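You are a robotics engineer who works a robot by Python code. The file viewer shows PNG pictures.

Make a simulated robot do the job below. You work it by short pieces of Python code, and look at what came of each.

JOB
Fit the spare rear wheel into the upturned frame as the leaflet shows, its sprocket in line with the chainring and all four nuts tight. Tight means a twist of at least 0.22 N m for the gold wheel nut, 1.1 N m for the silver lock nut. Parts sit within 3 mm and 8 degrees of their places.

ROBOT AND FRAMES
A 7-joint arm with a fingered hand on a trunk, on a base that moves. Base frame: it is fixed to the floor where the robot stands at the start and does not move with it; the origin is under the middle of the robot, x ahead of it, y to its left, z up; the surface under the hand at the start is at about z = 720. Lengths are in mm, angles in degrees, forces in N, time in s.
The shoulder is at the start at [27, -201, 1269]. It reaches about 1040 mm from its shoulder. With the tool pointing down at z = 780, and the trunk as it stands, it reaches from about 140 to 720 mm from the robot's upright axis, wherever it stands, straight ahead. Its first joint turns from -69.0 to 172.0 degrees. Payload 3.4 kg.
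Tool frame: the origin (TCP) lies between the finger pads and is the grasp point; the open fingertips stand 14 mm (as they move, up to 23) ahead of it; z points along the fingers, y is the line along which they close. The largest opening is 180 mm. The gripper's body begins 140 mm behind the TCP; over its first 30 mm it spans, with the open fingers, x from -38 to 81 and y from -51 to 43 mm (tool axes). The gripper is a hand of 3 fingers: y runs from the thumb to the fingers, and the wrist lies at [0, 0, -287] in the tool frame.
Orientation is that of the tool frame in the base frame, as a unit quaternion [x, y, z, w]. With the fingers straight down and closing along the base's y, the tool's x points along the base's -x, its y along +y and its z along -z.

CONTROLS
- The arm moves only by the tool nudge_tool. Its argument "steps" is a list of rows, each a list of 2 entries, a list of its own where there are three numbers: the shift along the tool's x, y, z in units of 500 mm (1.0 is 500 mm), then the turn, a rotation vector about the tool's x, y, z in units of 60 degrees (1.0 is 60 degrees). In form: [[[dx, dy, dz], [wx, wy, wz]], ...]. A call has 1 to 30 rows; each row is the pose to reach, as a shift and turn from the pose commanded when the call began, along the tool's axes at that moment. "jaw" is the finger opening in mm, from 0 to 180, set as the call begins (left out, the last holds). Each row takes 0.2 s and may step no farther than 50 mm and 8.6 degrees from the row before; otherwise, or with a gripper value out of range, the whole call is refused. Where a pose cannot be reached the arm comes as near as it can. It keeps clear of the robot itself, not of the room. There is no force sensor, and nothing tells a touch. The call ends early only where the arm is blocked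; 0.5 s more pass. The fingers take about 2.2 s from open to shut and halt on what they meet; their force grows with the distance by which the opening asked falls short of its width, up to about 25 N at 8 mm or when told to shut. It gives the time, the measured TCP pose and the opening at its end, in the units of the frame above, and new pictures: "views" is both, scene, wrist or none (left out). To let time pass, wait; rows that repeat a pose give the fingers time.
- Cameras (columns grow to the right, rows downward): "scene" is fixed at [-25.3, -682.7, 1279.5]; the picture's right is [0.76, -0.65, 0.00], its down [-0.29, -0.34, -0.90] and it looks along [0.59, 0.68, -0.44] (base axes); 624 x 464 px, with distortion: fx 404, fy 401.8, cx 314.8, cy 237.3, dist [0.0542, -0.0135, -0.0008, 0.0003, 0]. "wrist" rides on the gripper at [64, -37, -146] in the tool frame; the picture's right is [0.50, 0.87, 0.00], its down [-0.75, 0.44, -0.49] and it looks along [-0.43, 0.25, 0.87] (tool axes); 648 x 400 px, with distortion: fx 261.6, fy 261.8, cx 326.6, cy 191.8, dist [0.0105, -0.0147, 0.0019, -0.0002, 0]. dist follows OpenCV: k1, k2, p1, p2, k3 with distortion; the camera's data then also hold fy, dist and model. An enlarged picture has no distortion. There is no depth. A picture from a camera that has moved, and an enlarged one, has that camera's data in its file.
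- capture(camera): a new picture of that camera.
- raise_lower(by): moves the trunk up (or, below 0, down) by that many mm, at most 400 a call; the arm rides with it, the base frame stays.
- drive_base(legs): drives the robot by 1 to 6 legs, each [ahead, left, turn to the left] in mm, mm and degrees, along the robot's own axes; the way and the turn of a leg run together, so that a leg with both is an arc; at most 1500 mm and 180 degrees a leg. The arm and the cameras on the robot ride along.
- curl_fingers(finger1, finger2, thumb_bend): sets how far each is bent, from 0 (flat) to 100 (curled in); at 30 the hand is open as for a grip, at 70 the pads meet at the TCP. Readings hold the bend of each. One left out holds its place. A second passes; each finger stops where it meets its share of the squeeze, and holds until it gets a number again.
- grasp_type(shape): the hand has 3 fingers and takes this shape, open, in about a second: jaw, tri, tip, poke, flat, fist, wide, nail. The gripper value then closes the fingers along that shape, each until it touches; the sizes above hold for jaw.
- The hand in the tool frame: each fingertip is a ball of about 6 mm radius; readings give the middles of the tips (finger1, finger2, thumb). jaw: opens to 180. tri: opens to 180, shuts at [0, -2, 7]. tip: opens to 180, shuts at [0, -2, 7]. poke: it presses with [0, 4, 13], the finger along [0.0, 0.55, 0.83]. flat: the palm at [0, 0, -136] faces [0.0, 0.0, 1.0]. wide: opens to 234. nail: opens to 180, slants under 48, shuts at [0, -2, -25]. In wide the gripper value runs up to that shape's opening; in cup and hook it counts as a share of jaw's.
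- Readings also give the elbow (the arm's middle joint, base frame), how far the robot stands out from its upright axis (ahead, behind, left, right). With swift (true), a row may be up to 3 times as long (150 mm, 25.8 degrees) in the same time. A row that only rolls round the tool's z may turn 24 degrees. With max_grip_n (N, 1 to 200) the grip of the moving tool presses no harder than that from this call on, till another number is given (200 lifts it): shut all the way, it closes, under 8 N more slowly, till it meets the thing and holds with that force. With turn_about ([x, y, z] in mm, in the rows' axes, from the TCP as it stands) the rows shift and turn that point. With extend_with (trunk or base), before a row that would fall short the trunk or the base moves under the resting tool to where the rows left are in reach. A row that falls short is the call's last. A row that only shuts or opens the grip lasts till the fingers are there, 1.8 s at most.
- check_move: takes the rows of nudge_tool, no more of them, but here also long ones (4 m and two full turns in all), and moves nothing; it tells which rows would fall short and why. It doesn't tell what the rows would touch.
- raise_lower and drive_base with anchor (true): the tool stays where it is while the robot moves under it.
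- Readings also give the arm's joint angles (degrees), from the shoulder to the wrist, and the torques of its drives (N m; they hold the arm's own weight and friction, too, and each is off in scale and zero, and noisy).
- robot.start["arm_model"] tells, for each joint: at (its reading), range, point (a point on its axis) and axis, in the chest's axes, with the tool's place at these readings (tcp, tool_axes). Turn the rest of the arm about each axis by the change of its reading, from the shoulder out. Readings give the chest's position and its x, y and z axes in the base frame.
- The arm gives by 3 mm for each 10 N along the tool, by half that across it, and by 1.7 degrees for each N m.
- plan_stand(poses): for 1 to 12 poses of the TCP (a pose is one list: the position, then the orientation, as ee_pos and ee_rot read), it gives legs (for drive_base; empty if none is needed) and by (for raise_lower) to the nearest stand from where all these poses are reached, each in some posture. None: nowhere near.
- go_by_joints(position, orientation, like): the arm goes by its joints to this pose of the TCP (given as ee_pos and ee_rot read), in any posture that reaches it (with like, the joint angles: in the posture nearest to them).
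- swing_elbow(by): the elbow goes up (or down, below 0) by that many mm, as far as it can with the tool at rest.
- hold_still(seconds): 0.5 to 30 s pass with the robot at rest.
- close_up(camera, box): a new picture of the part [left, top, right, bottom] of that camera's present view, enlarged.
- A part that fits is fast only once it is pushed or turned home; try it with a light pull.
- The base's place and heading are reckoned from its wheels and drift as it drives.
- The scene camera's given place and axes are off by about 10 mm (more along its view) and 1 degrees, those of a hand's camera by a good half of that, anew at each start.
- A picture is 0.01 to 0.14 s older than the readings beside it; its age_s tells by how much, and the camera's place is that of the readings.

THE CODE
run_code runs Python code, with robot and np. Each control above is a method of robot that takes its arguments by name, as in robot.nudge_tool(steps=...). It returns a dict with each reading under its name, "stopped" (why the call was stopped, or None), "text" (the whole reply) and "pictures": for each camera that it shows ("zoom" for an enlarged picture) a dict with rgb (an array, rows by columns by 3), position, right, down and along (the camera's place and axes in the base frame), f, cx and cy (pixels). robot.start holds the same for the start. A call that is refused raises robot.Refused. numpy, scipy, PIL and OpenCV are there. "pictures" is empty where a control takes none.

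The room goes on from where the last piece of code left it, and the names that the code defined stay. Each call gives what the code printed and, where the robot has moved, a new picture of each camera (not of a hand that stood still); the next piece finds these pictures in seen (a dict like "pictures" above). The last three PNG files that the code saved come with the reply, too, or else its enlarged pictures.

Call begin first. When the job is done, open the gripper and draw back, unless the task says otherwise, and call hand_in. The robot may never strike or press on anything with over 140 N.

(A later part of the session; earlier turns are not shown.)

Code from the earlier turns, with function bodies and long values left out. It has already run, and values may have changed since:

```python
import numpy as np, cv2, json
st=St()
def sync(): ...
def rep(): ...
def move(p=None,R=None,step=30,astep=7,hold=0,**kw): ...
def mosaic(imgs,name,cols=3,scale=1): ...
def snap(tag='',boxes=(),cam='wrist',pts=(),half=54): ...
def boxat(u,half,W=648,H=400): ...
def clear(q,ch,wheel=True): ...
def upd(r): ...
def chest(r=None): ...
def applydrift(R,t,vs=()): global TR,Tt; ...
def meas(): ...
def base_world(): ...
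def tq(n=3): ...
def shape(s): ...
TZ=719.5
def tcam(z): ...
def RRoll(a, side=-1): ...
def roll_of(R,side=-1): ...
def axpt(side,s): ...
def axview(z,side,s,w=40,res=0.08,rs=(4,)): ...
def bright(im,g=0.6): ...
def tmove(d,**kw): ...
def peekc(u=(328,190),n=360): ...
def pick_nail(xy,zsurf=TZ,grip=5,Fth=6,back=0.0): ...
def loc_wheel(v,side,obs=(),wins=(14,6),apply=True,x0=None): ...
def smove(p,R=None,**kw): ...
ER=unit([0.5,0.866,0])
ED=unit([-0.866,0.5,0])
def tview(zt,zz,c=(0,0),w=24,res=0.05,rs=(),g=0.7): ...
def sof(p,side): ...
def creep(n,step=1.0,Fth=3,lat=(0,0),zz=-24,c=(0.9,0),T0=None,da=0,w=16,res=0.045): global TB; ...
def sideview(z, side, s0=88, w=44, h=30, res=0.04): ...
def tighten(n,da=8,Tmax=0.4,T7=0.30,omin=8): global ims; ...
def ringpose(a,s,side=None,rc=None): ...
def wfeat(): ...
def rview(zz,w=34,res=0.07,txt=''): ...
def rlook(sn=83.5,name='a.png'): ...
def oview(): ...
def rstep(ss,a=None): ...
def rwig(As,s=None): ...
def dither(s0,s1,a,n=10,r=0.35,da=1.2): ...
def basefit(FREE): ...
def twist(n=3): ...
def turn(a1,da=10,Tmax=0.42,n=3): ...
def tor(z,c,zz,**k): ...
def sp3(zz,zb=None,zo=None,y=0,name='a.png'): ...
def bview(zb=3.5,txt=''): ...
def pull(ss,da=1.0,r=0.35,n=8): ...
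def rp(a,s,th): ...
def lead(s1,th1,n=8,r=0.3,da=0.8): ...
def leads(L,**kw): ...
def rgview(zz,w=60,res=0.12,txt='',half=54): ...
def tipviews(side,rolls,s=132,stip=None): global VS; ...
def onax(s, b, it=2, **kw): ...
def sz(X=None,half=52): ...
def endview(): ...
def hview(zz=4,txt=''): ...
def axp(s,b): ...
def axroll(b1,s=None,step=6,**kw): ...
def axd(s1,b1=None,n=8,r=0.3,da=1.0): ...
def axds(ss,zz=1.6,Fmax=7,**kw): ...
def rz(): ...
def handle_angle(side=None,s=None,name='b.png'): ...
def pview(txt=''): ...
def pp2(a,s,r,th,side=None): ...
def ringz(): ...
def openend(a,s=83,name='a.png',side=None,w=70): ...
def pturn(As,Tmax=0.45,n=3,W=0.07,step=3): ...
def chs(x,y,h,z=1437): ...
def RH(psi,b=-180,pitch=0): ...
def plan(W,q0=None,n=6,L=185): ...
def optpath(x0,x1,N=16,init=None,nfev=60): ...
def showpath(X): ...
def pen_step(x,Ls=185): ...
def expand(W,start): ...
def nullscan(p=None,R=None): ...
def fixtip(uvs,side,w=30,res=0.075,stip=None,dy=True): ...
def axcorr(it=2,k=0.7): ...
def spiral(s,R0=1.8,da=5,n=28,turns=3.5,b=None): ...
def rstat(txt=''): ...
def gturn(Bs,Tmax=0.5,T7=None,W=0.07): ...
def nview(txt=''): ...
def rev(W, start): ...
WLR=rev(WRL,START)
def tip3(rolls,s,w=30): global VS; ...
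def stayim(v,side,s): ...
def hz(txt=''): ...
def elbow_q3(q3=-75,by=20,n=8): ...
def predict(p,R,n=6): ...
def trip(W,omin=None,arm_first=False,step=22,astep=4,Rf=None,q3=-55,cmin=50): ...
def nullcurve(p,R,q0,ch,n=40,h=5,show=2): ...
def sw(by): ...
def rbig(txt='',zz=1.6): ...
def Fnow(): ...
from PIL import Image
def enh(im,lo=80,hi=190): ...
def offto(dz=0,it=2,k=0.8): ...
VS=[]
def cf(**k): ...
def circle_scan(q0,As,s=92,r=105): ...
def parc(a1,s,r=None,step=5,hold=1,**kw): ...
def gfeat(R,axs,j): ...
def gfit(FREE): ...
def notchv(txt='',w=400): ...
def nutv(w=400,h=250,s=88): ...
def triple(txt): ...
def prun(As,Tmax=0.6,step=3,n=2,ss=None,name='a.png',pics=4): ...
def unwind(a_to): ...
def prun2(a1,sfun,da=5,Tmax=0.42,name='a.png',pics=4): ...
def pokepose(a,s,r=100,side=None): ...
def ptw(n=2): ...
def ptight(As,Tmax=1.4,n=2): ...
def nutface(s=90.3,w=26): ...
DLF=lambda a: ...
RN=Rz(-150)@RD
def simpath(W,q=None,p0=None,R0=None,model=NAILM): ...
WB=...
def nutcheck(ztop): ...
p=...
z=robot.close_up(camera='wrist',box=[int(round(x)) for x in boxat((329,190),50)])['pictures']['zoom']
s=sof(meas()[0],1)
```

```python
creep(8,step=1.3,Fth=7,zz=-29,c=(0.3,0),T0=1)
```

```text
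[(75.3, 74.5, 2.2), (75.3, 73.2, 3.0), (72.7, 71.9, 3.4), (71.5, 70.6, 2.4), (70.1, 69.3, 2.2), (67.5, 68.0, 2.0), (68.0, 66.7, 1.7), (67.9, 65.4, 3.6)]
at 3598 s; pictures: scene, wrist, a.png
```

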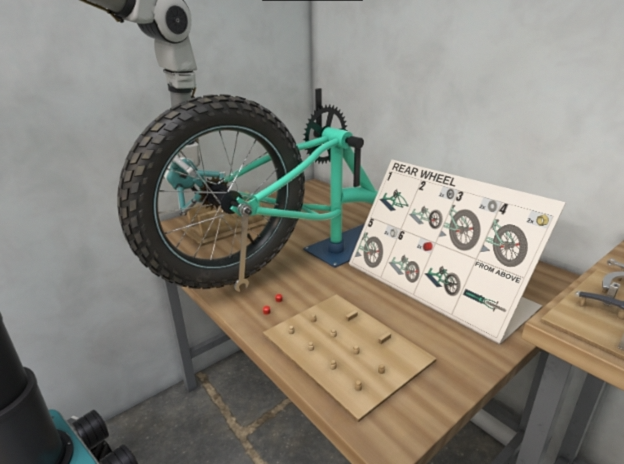

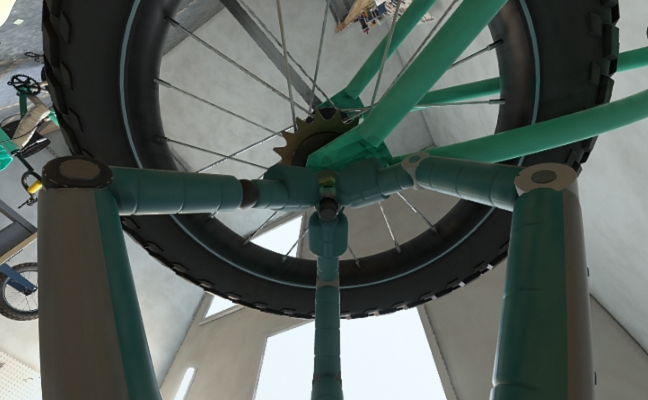

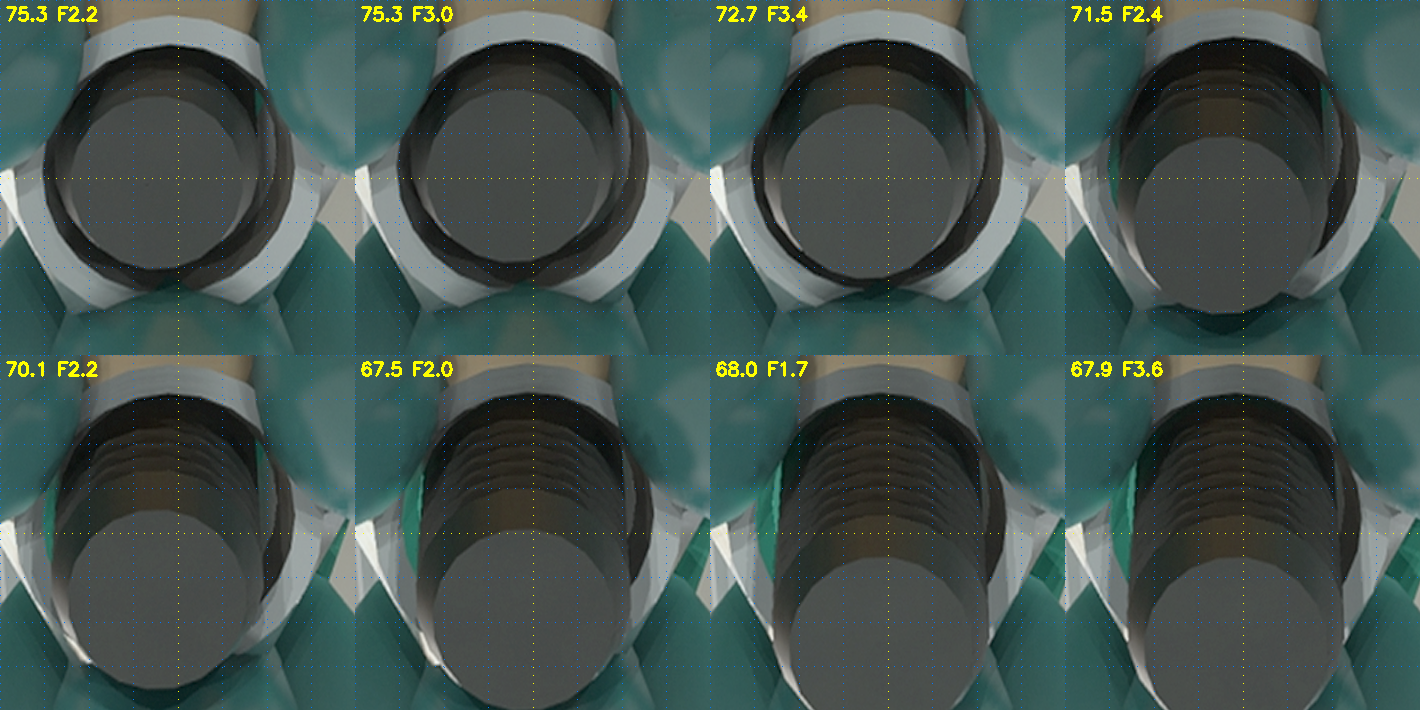

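```python
creep(2,step=1.0,Fth=7,zz=-29,c=(0.3,0),T0=1)
T7=tq(3)[6]; print(T7)
tighten(4,da=4,Tmax=0.11,T7=T7)
```

```text
[(67.6, 64.4, 4.2), (67.5, 63.4, 4.7)]
0.3666666666666667
q7 s F T werr open [(-23, 67.0, 5.1, 0.0, 0.2, 13.4), (-19, 66.3, 5.2, 0.0, -0.0, 14.1), (-15, 66.4, 5.4, 0.05, 0.0, 14.0), (-11, 66.5, 5.2, 0.09, -0.1, 14.0)]
[[10.2, 4.9, -25.7], [-10.0, 4.3, -26.1], [0.0, -11.5, -27.0]]
at 3607 s; pictures: scene, wrist, a.png
```

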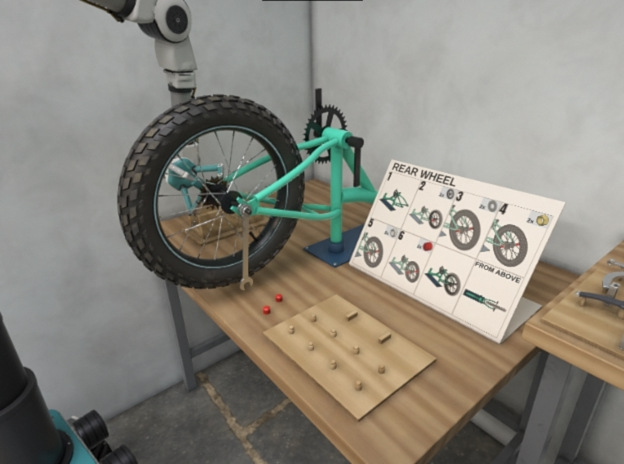

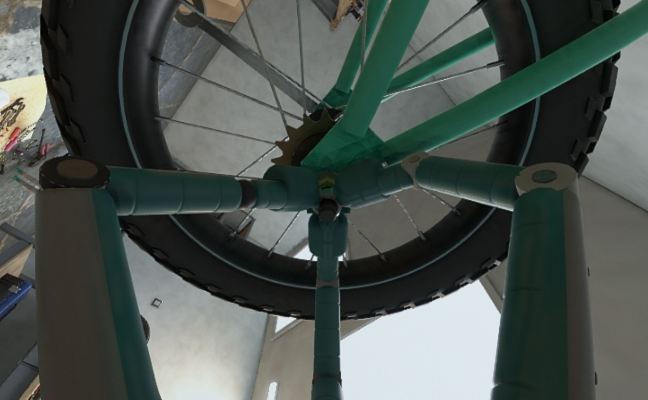

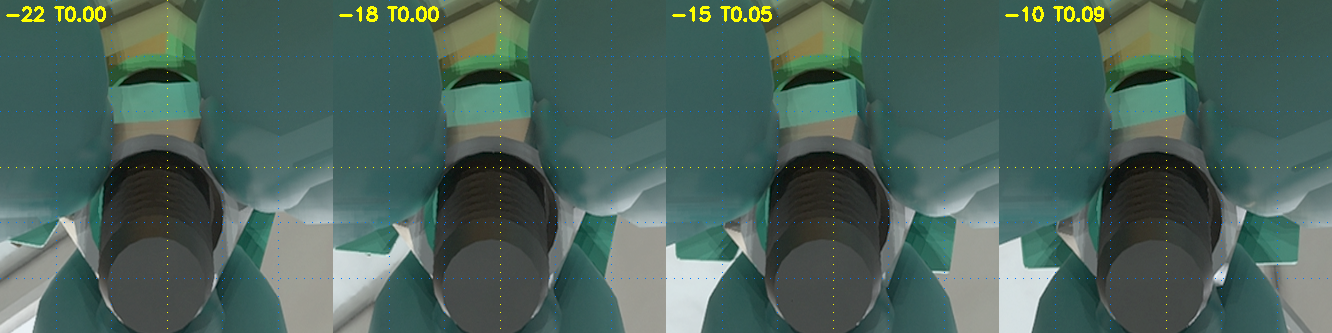

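```python
move(jaw=27,hold=6,verbose=False); a=peekc((328,200),398)
tmove([0,0,-25],step=4,hold=1,verbose=False); b=peekc((328,190),398)
st.b=roll_of(st.cR,1); st.s=sof(st.cp-st.off,1); axroll(st.b,115,step=6)
v=snap('n',pts=[axpt(1,90)],half=36)
mosaic([a,b,cv2.resize(sz(axpt(-1,88),22),(540,398))],'a.png',3,1)
mosaic([sideview(v['zc'][0],1,88,44,30,0.06),bright(axview(v['zc'][0],1,94.5,w=30,res=0.06,rs=(7,)),0.6)],'b.png',2,1)
```

```text
at 3613 s; pictures: scene, wrist, a.png, b.png
```

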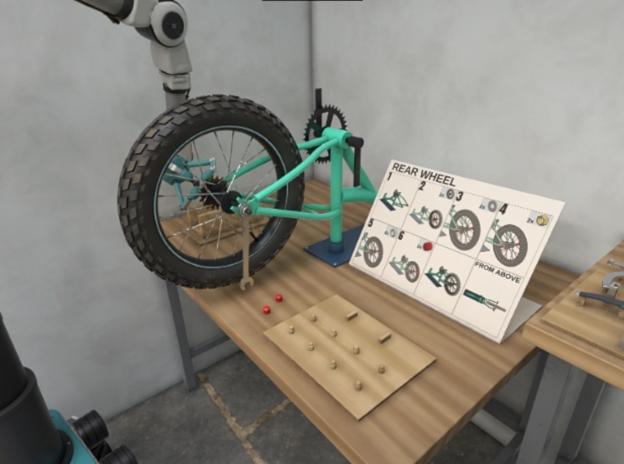

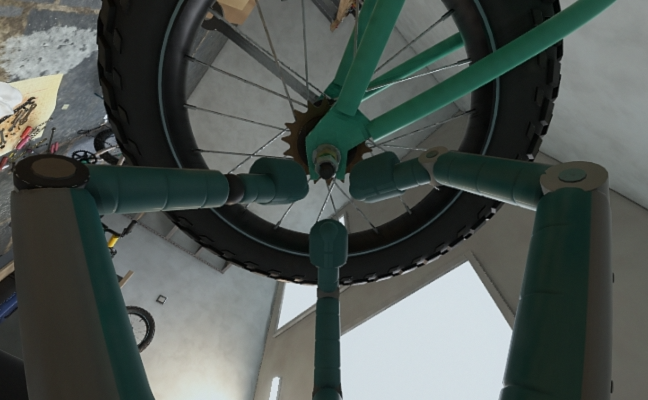

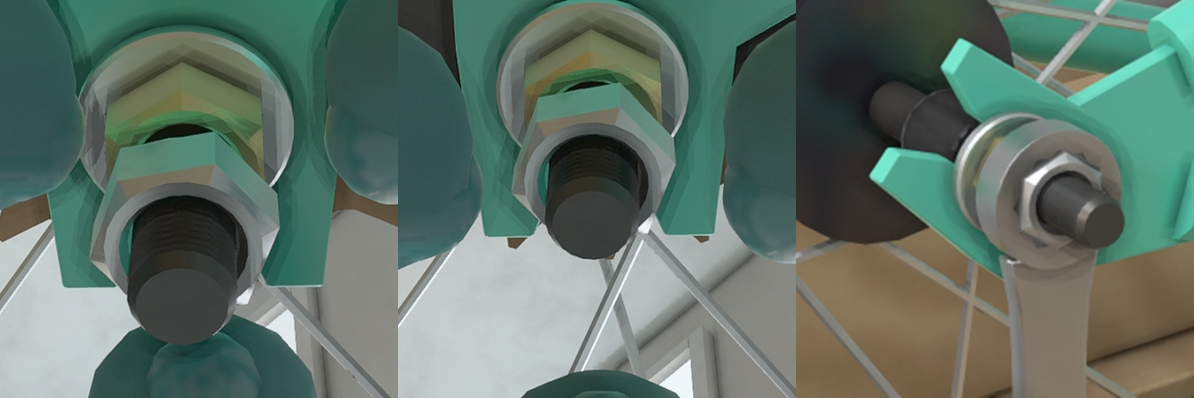

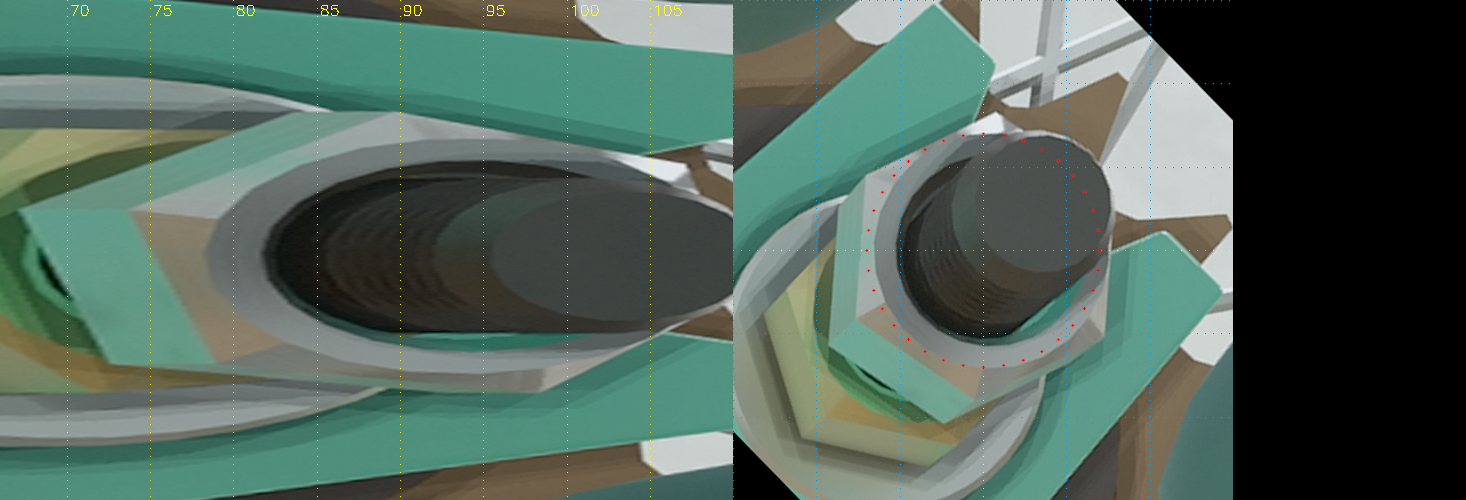

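```python
axroll(st.b,145,step=6); shape('jaw'); move(jaw=50,hold=5,verbose=False); axroll(-160,145,step=8); rep(); print(base_world())
trip(WLR[:4],arm_first=True,step=20,astep=4)
```

```text
t=3623 p [361.1 224.9 970.3] err [2.6 3.9 1.5] werr [0.07, -0.2, -0.03] open 50.6 q [  25.8   74.   -97.2   71.6  -78.3  108.9 -158.7]
(np.float64(-144.29731488782383), np.float64(224.915206608087), np.float64(98.71611374360299))
arm [-144  225   99] [258 222 996] [  22   78  -94   82  -61  103 -148] clr 82 (3, 'wall') open 50.7
base [-144  225   99] [258 222 996] [  22   78  -94   82  -61  103 -148] clr 82 (3, 'wall') open 50.7
arm [-144  225   99] [ 207  241 1034] [  15   87  -95   88  -39   95 -155] clr 124 (3, 'wall') open 50.7
base [-162  206   90] [ 205  242 1036] [  27   81  -93   81  -45  106 -147] clr 122 (3, 'wall') open 50.7
arm [-162  206   90] [ 180  262 1091] [  20   94  -96   93  -22   96 -156] clr 108 (4, 'frame') open 50.7
base [-168  194   80] [ 180  263 1091] [  27   85  -87   87  -28  103 -141] clr 91 (2, 'wheel') open 50.7
arm [-168  194   80] [ 164  277 1176] [  25  101  -88  104  -15   94 -145] clr 120 (3, 'wheel') open 50.7
base [-177  171   68] [ 164  280 1175] [  34   83  -76   95  -21  100 -124] clr 64 (3, 'wheel') open 50.7
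at 3641 s; pictures: scene, wrist
```

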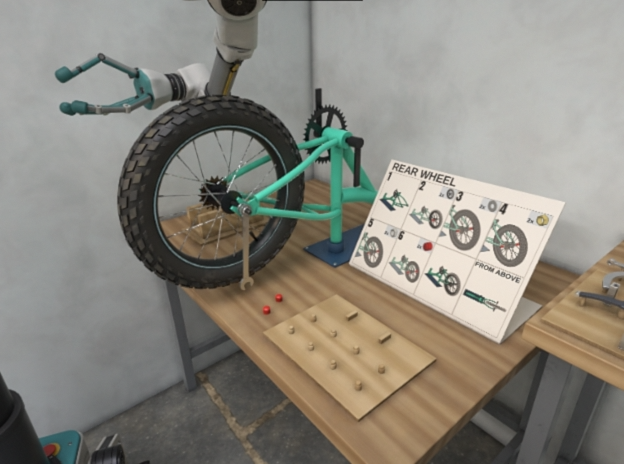

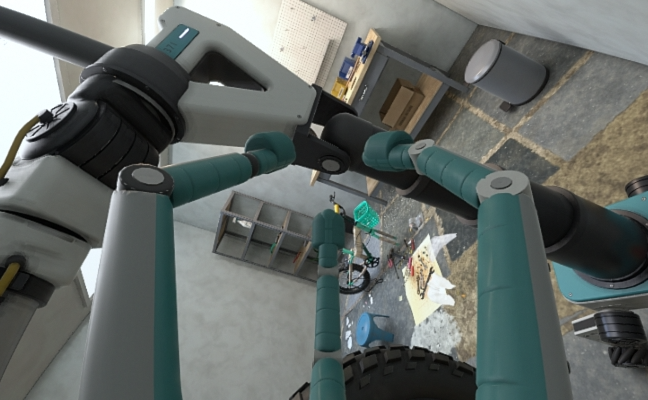

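```python
trip(WLR[4:],arm_first=True,step=20,astep=4)
upd(robot.raise_lower(by=-150)); sync(); SIDE=-1; STL=104.2
v=snap('R'); print(loc_wheel(v,-1,wins=(20,10,6))); print(clear(st.q,chest()))
upd(robot.raise_lower(by=-143)); sync(); rep(); print(clear(st.q,chest()),base_world())
```

```text
arm [-177  172   68] [ 172  249 1288] [  33  106  -77  111   -8   95 -130] clr 114 (4, 'wheel') open 50.7
base [-189  156   56] [ 171  247 1288] [  39   83  -65  102  -15   97 -109] clr 86 (3, 'wheel') open 50.7
arm [-189  156   56] [ 179  140 1355] [  36  115  -76  115   -3   98 -130] clr 115 (4, 'wheel') open 50.7
base [-190  117   40] [ 186  136 1352] [  41   82  -57  105  -12   96 -102] clr 114 (4, 'wheel') open 50.7
arm [-190  116   40] [ 180   24 1375] [  36  117  -75  115    2   96 -131] clr 188 (4, 'wheel') open 50.7
base [-189  104   24] [ 182   20 1374] [  38   87  -54  107   -8   92 -104] clr 190 (4, 'wheel') open 50.7
arm [-189  104   24] [ 228  -28 1363] [  34  105  -64  109    5   86 -122] clr 231 (2, 'scam') open 50.7
base [-174   89   10] [ 229  -37 1363] [ 40  77 -52 103 -11  82 -98] clr 98 (2, 'scam') open 50.7
arm [-174   89   10] [ 297  -55 1342] [  35   82  -51  101   -6   72 -105] clr 85 (2, 'scam') open 50.7
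base [-144   72   -1] [ 297  -55 1342] [ 45  65 -54  99 -18  72 -94] clr 75 (2, 'scam') open 50.7
arm [-145   72   -1] [ 355  -90 1283] [  39   64  -54   91  -17   70 -101] clr 74 (2, 'scam') open 50.7
base [-145   72   -1] [ 355  -90 1283] [  39   64  -54   91  -17   70 -101] clr 74 (2, 'scam') open 50.7
loc_wheel [-4.43, -11.11, -0.69, 1.69] 161 med 0.07 []
[ -4.4 -11.1  -0.7   1.7]
(np.float64(85.63386829661064), (2, 'scam'))
t=3678 p [ 349.8 -101.   989.8] err [0. 0. 0.] werr [0.0, 0.0, 0.0] open 50.7 q [ 23.2  48.3 -13.2  94.4 -41.6  78.9 -81.6]
(np.float64(99.06524482881514), (2, 'scam')) (np.float64(-147.5204733251492), np.float64(67.17073067438652), np.float64(-1.6759318266930878))
at 3678 s; pictures: scene, wrist
```

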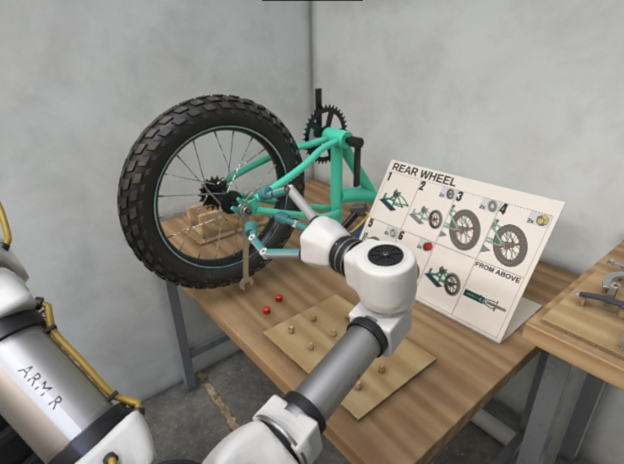

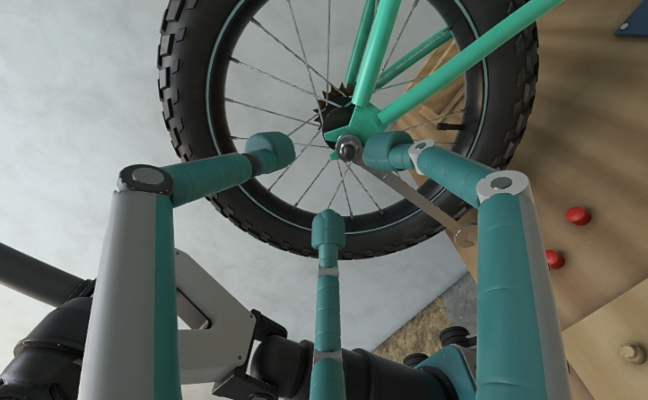

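```python
st.off=np.array([1.0,0.3,2.3]); RC=np.zeros(3)
p,R=axp(135,-180); smove(p,R,step=12,astep=4,hold=1); st.s,st.b=135,-180
axroll(-180,125); tip3((50,-60,-167),125)
mosaic([bright(axview(v['zc'][0],SIDE,STL+2,w=30,res=0.075),0.6) for v in VS]+[bright(axview(v['zc'][0],SIDE,90,w=30,res=0.075,rs=(12,)),0.6) for v in VS],'a.png',3,1)
```

```text
t=3681 p [354.6 -65.6 972.1] err [ 0.6 -2.2  0.1] werr [-0.16, 0.33, 0.11] open 50.7 q [ 23.5  45.4 -16.   95.6 -44.7  75.5 -81.3]
  clear 113 (2, 'scam') elbow [   9. -412.  881.]
[ 50.  68. -66. 102. -11.  59. 121.] False
[ 34.  61. -42. 100. -24.  62.  23.] False
[ 24.  47. -18.  97. -44.  73. -69.] False
at 3689 s; pictures: scene, wrist, a.png
```

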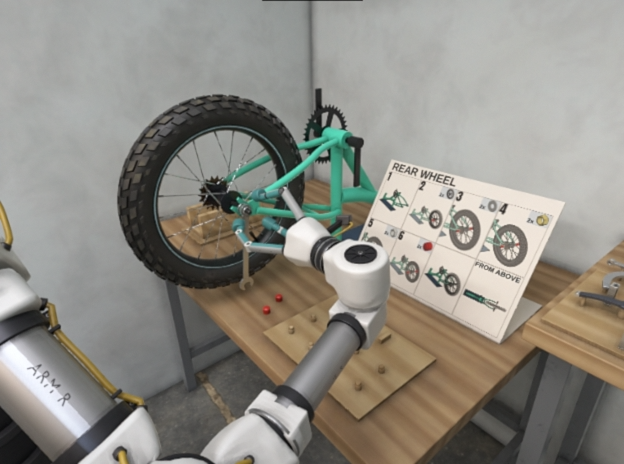

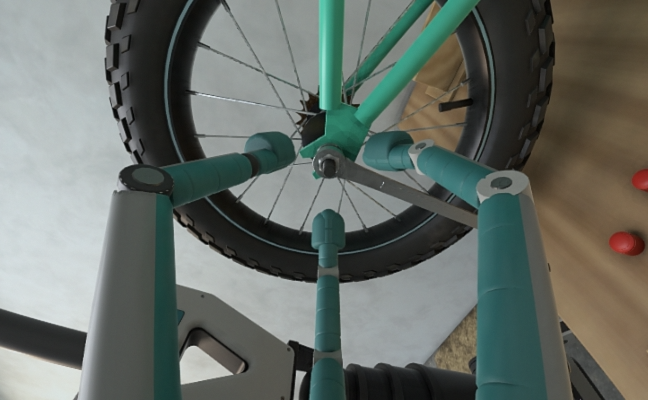

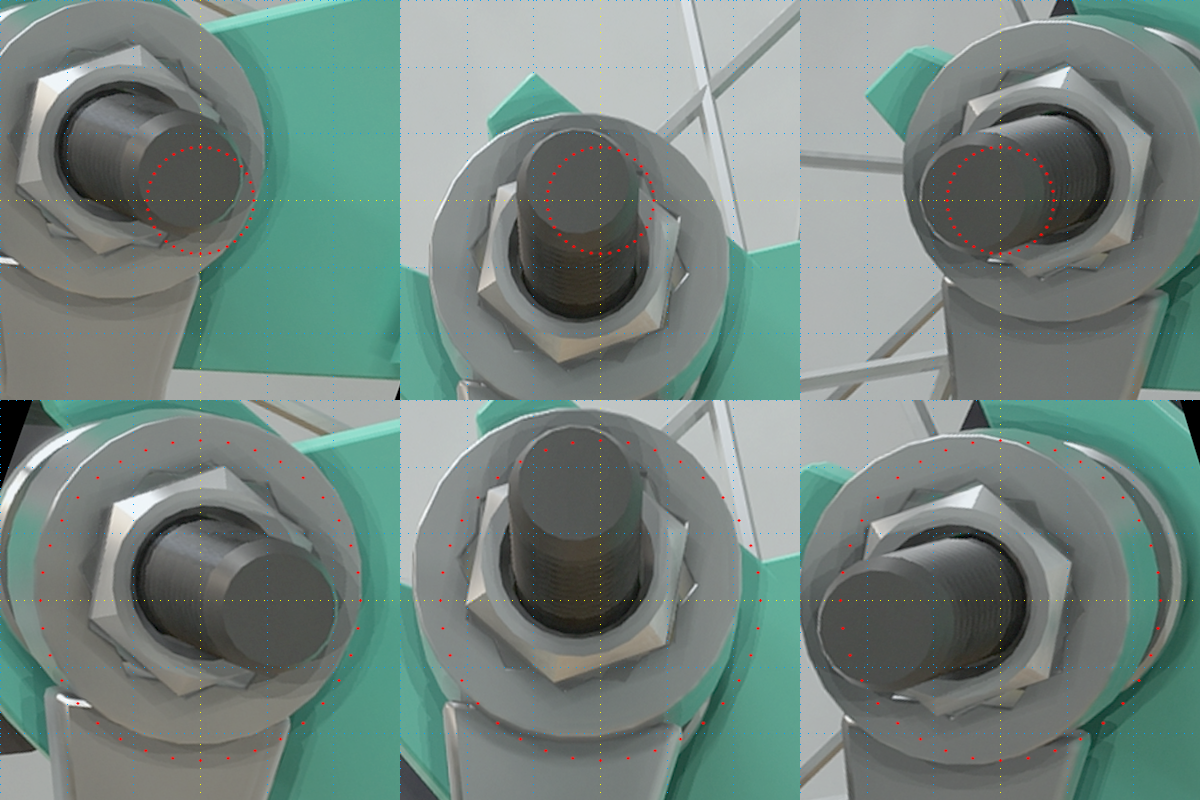

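```python
d=fixtip([(190,175),(178,181),(172,197)],-1,stip=STL+2); applydrift(np.eye(3),d,VS)
axroll(-167,104,step=8); offto(0); axroll(-167,92.6); offto(0)
mosaic([rbig('open'),cv2.resize(hview(),(654,654))],'a.png',2,1)
```

```text
tip [352.1 -36.  970.9] shift [ 1.5  1.1 -1.1]
err [ 0.6 -0.9  0.6] off [0.2 1.3 1.4]
err [ 0.7 -0.   0.3] off [0.1 0.1 1.3]
at 3694 s; pictures: scene, wrist, a.png
```

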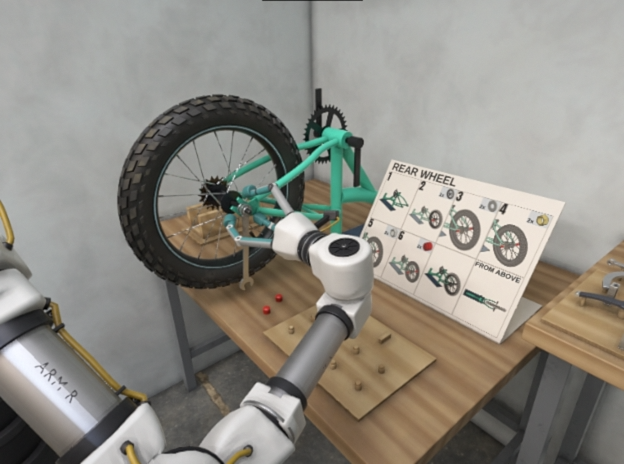

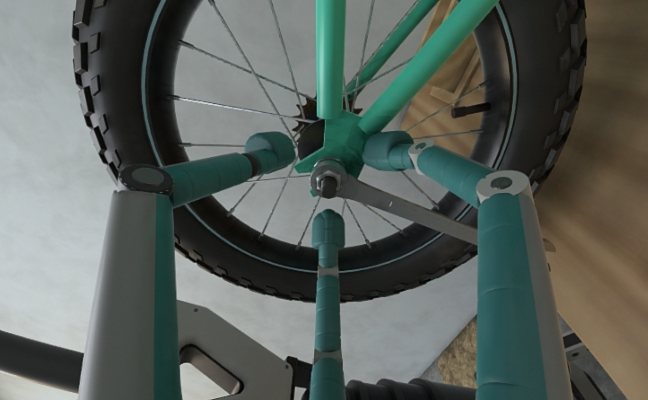

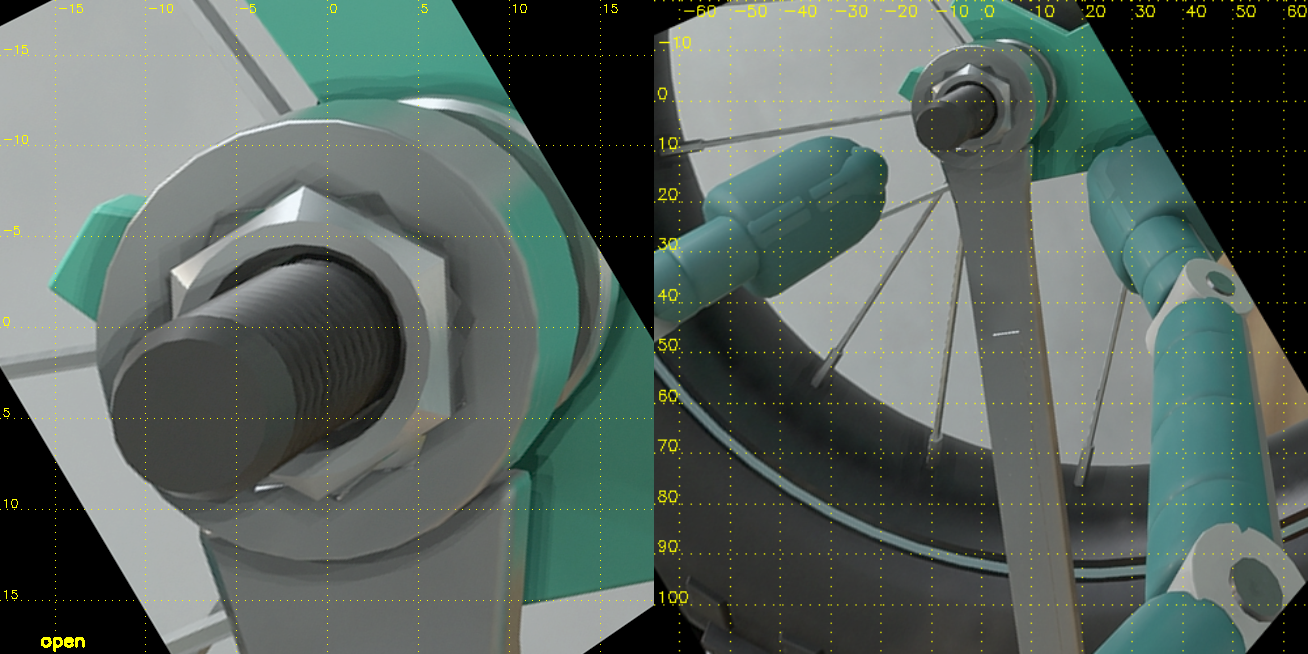

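```python
axroll(-159,93.0,step=4); TB=tq(3); print(sof(meas()[0],-1))
move(jaw=30,max_grip_n=10,hold=4,verbose=False); a=rbig('30')
move(jaw=0,max_grip_n=10,hold=8,verbose=False); b=rbig('shut'); print(st.r['fingertips'],st.r['opening'],Fnow())
mosaic([a,b,cv2.resize(hview(),(654,654))],'a.png',3,0.8)
```

```text
94.65400926372857
[[12.9, 7.3, 7.2], [-14.4, 7.8, 6.4], [-0.7, -15.6, 6.9]] 19.7 -0.3057934359229008
at 3700 s; pictures: scene, wrist, a.png
```

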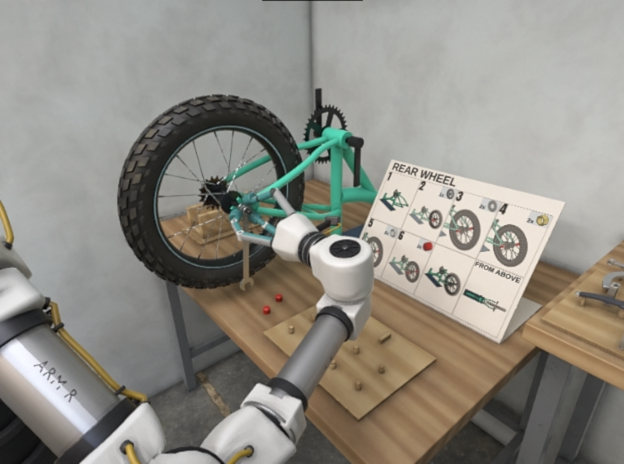

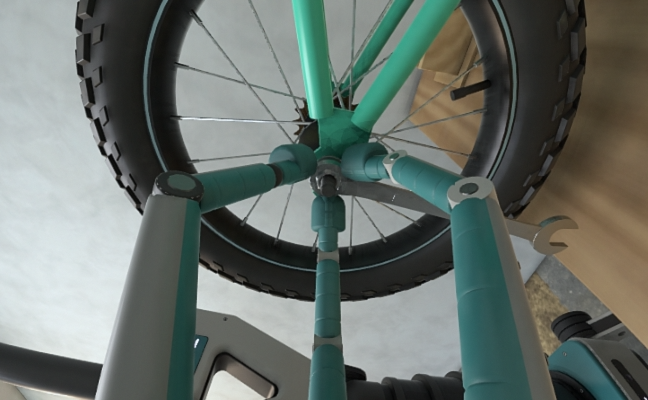

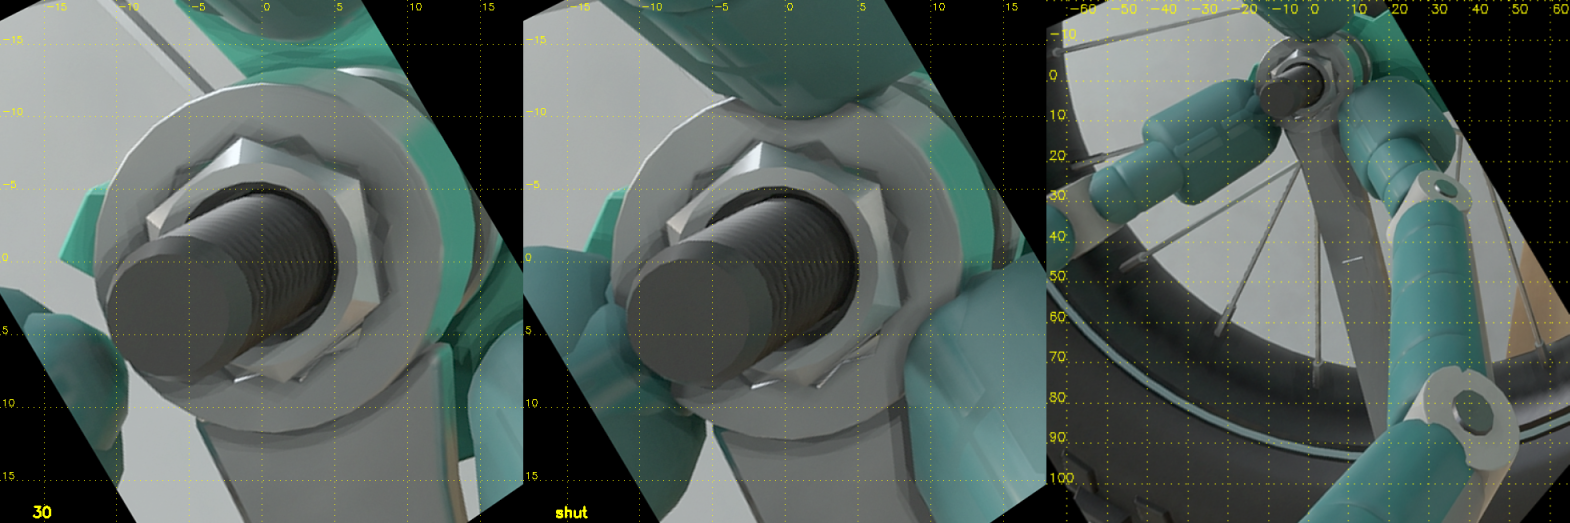

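```python
move(jaw=32,max_grip_n=10,hold=4,verbose=False)
axroll(-159,90.3); axroll(-159,91.2); print(sof(meas()[0],-1)); TB=tq(3); a=rbig('30')
move(jaw=0,max_grip_n=10,hold=8,verbose=False); b=rbig('shut'); print(st.r['fingertips'],st.r['opening'],Fnow(),sof(meas()[0],-1))
mosaic([a,b,cv2.resize(hview(),(654,654))],'a.png',3,0.8)
```

```text
91.614209779745
[[12.8, 6.6, 6.6], [-13.6, 7.7, 7.5], [-0.1, -16.0, 7.2]] 19.3 0.27314193352664157 91.39607909185335
at 3708 s; pictures: scene, wrist, a.png
```

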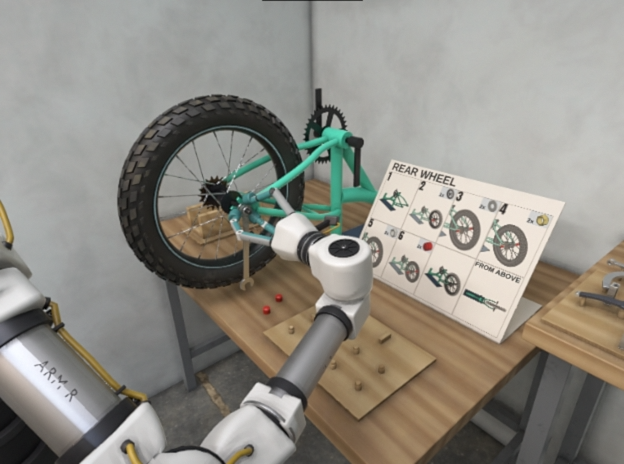

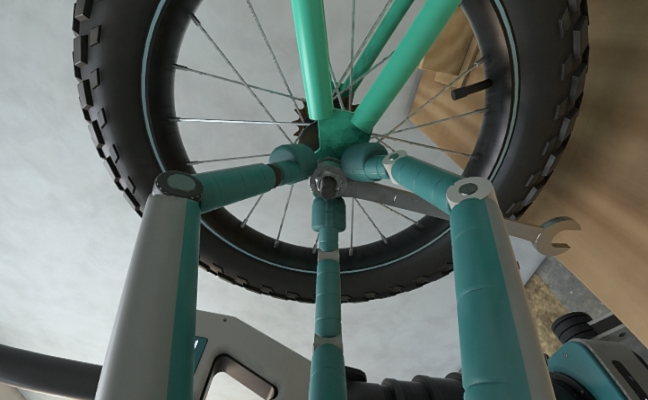

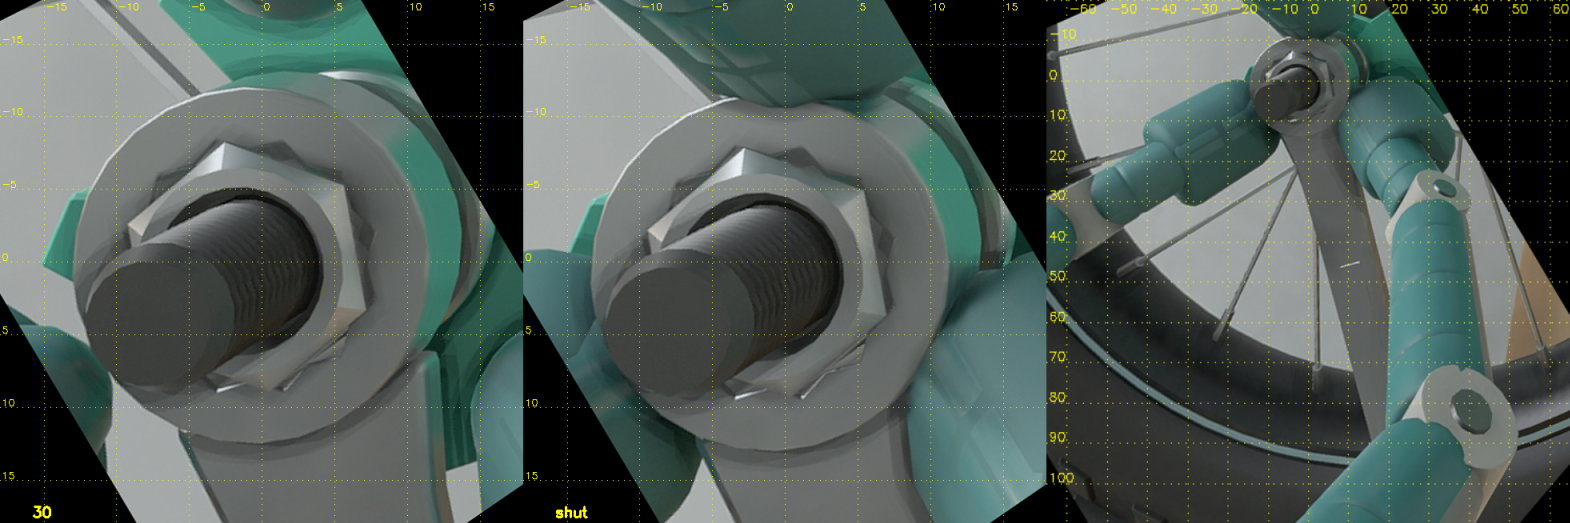

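```python
axds([(92.5,-155),(95,-154),(97.5,-154),(100,-154),(103,-154)])
```

```text
95.1 F 1.4 [ 0.3  0.7 -0.1] [[14.2, 7.0, 6.6], [-12.8, 8.4, 7.3], [-0.1, -16.0, 7.2]] 19.1 [ 0.1 -2.7 -1.5]
96.5 F 0.6 [ 0.5  0.5 -0. ] [[14.2, 8.0, 6.8], [-14.3, 7.2, 6.7], [0.1, -14.6, 7.1]] 18.7 [-0.4 -1.6 -0.7]
99.7 F -1.7 [ 0.5  0.1 -0. ] [[12.8, 7.9, 6.6], [-14.3, 7.2, 6.7], [0.1, -14.6, 7.1]] 18.7 [ 0.7 -2.3 -1.6]
102.3 F -0.4 [ 0.3 -0.1  0. ] [[12.8, 7.9, 6.6], [-14.3, 7.2, 6.7], [0.1, -14.6, 7.1]] 19.1 [-0.4 -2.4  0.3]
104.7 F -1.5 [ 0.2 -0.   0. ] [[12.8, 7.9, 6.6], [-14.3, 7.2, 6.7], [0.1, -14.6, 7.1]] 19.1 [ 0.4 -1.8  1.3]
at 3719 s; pictures: scene, wrist, a.png
```

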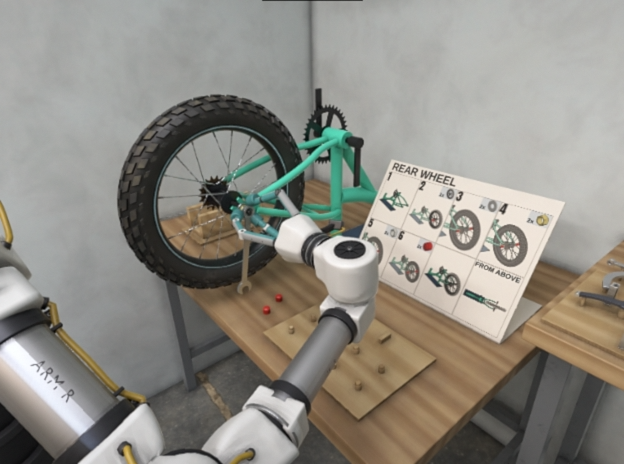

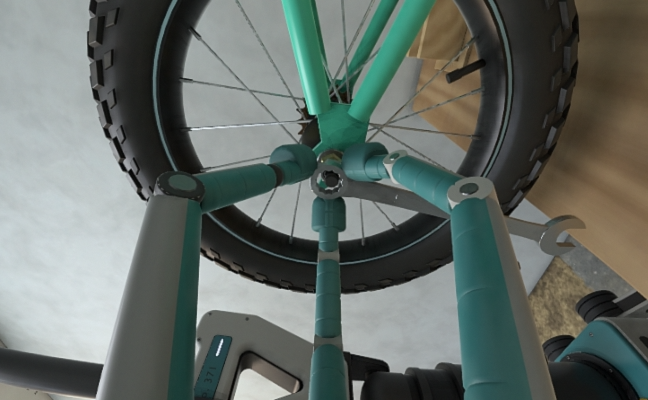

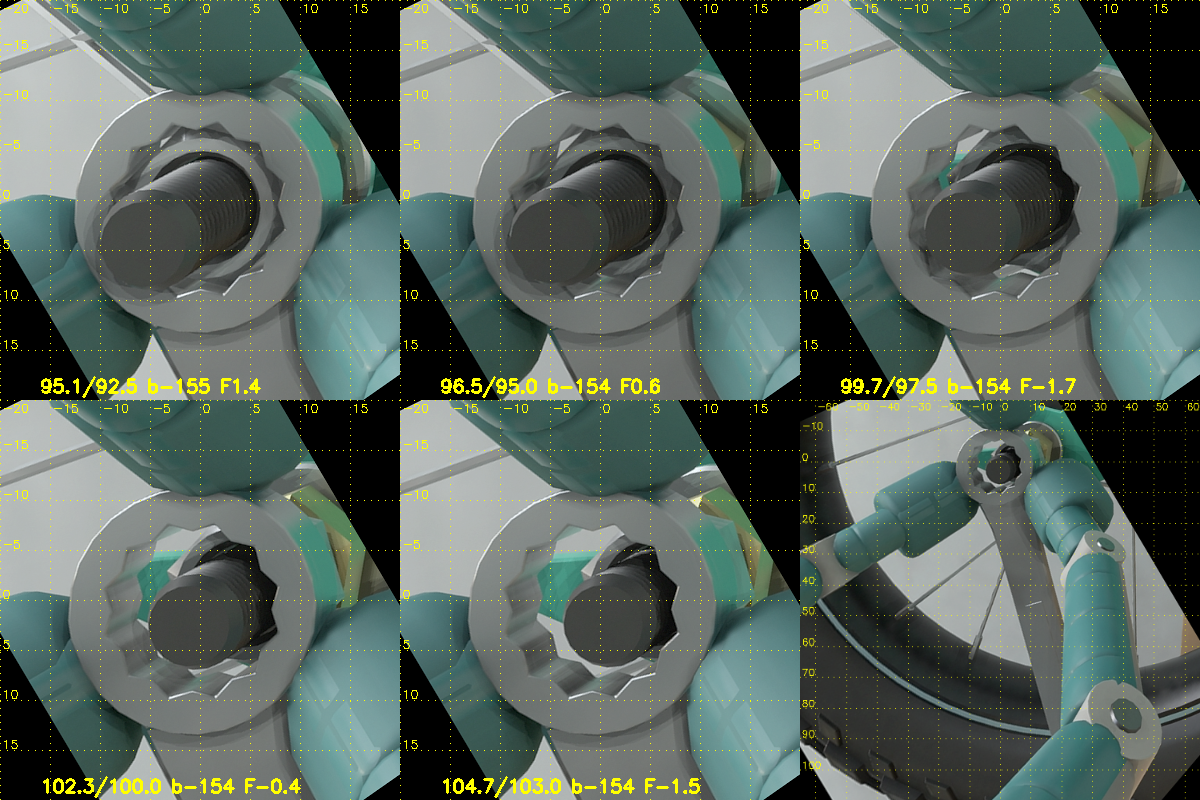

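```python
mosaic([rbig(),cv2.resize(sz(st.p+st.R[:,2]*5,18),(890,654))],'a.png',2,1)
```

```text
at 3719 s; pictures: a.png
```

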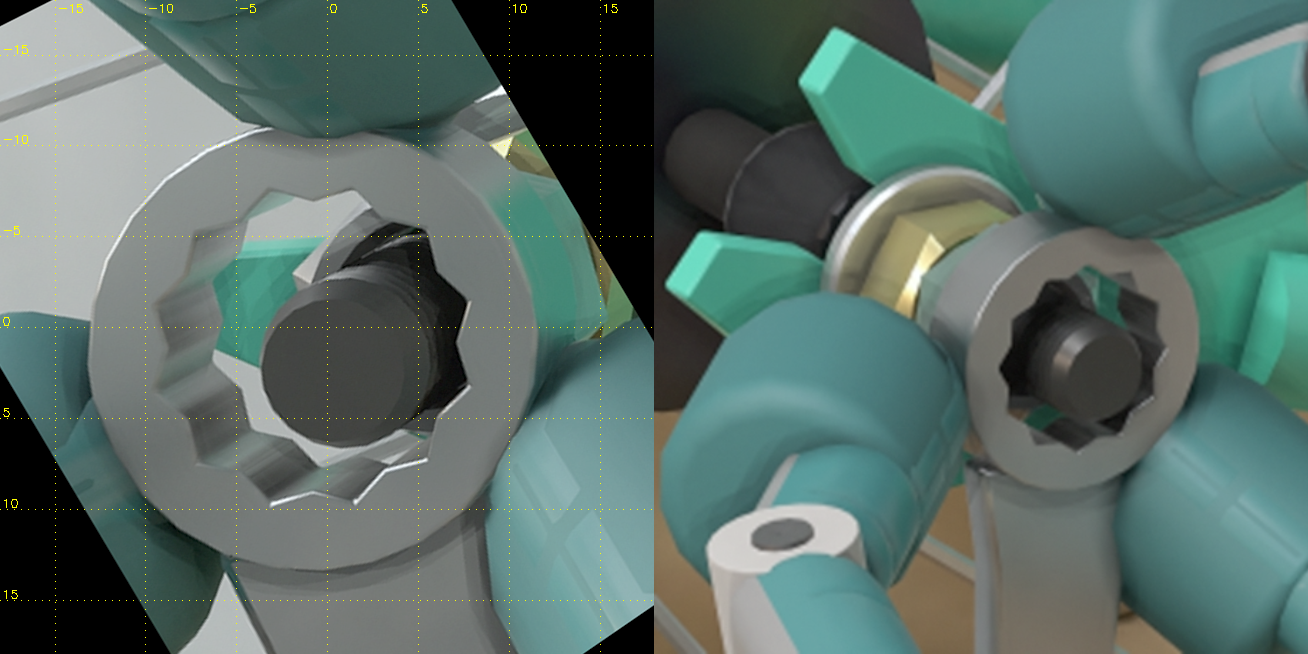

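```python
RC=np.array([-0.3,0.3,0]); axroll(-154,102); TB=tq(3)
axds([99.5,97.5,95.5,93.5,92],Fmax=4.5)
```

```text
101.2 F -0.6 [-0.1 -0.1  0. ] [[12.8, 7.9, 6.6], [-14.3, 7.8, 6.2], [0.1, -14.6, 7.1]] 19.5 [ 0.7 -1.8 -0.7]
100.5 F 2.8 [0.1 0.2 0. ] [[13.1, 7.2, 7.4], [-14.3, 7.6, 5.7], [0.1, -14.6, 7.1]] 19.4 [-1.8 -3.1 -1.4]
98.0 F 4.7 [-0.4  0.1  0. ] [[13.1, 7.2, 7.4], [-14.3, 7.6, 5.7], [-0.5, -16.1, 6.4]] 20.0 [-0.2 -2.6 -1.5]
at 3727 s; pictures: scene, wrist, a.png
```

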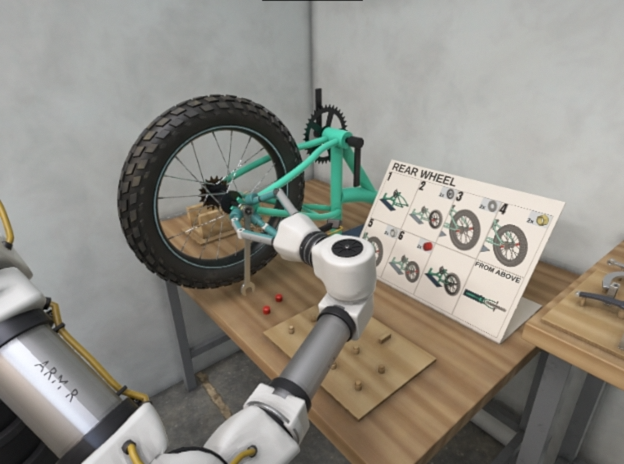

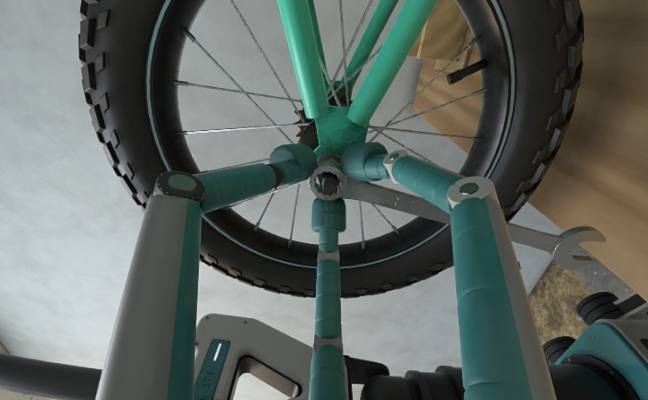

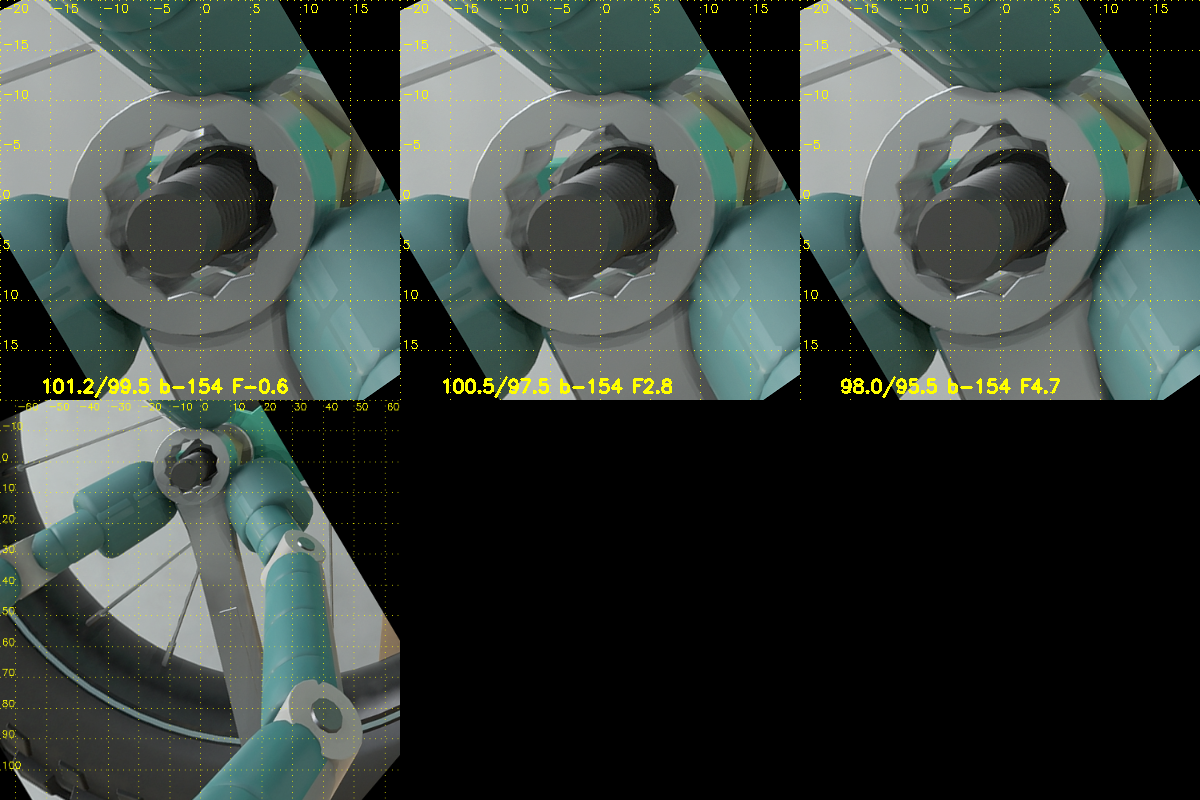

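```python
axroll(-154,97.5); A=[rstat('a')]
spiral(97.0,R0=1.5,da=5); A.append(rstat('sp1'))
A.append(cv2.resize(hview(),(400,400))); mosaic(A,'a.png',3,1)
mosaic([rbig(),cv2.resize(sz(st.p+st.R[:,2]*5,18),(890,654))],'b.png',2,1)
```

```text
a s 98.7 cmd 97.5 F 3.0 [-0.2  0.3 -0. ] [-0.6 -1.3 -1.2] 20.0
sp1 s 99.0 cmd 97.0 F 0.7 [0.7 0.2 0. ] [-0.6 -2.  -0.6] 19.7
at 3735 s; pictures: scene, wrist, a.png, b.png
```

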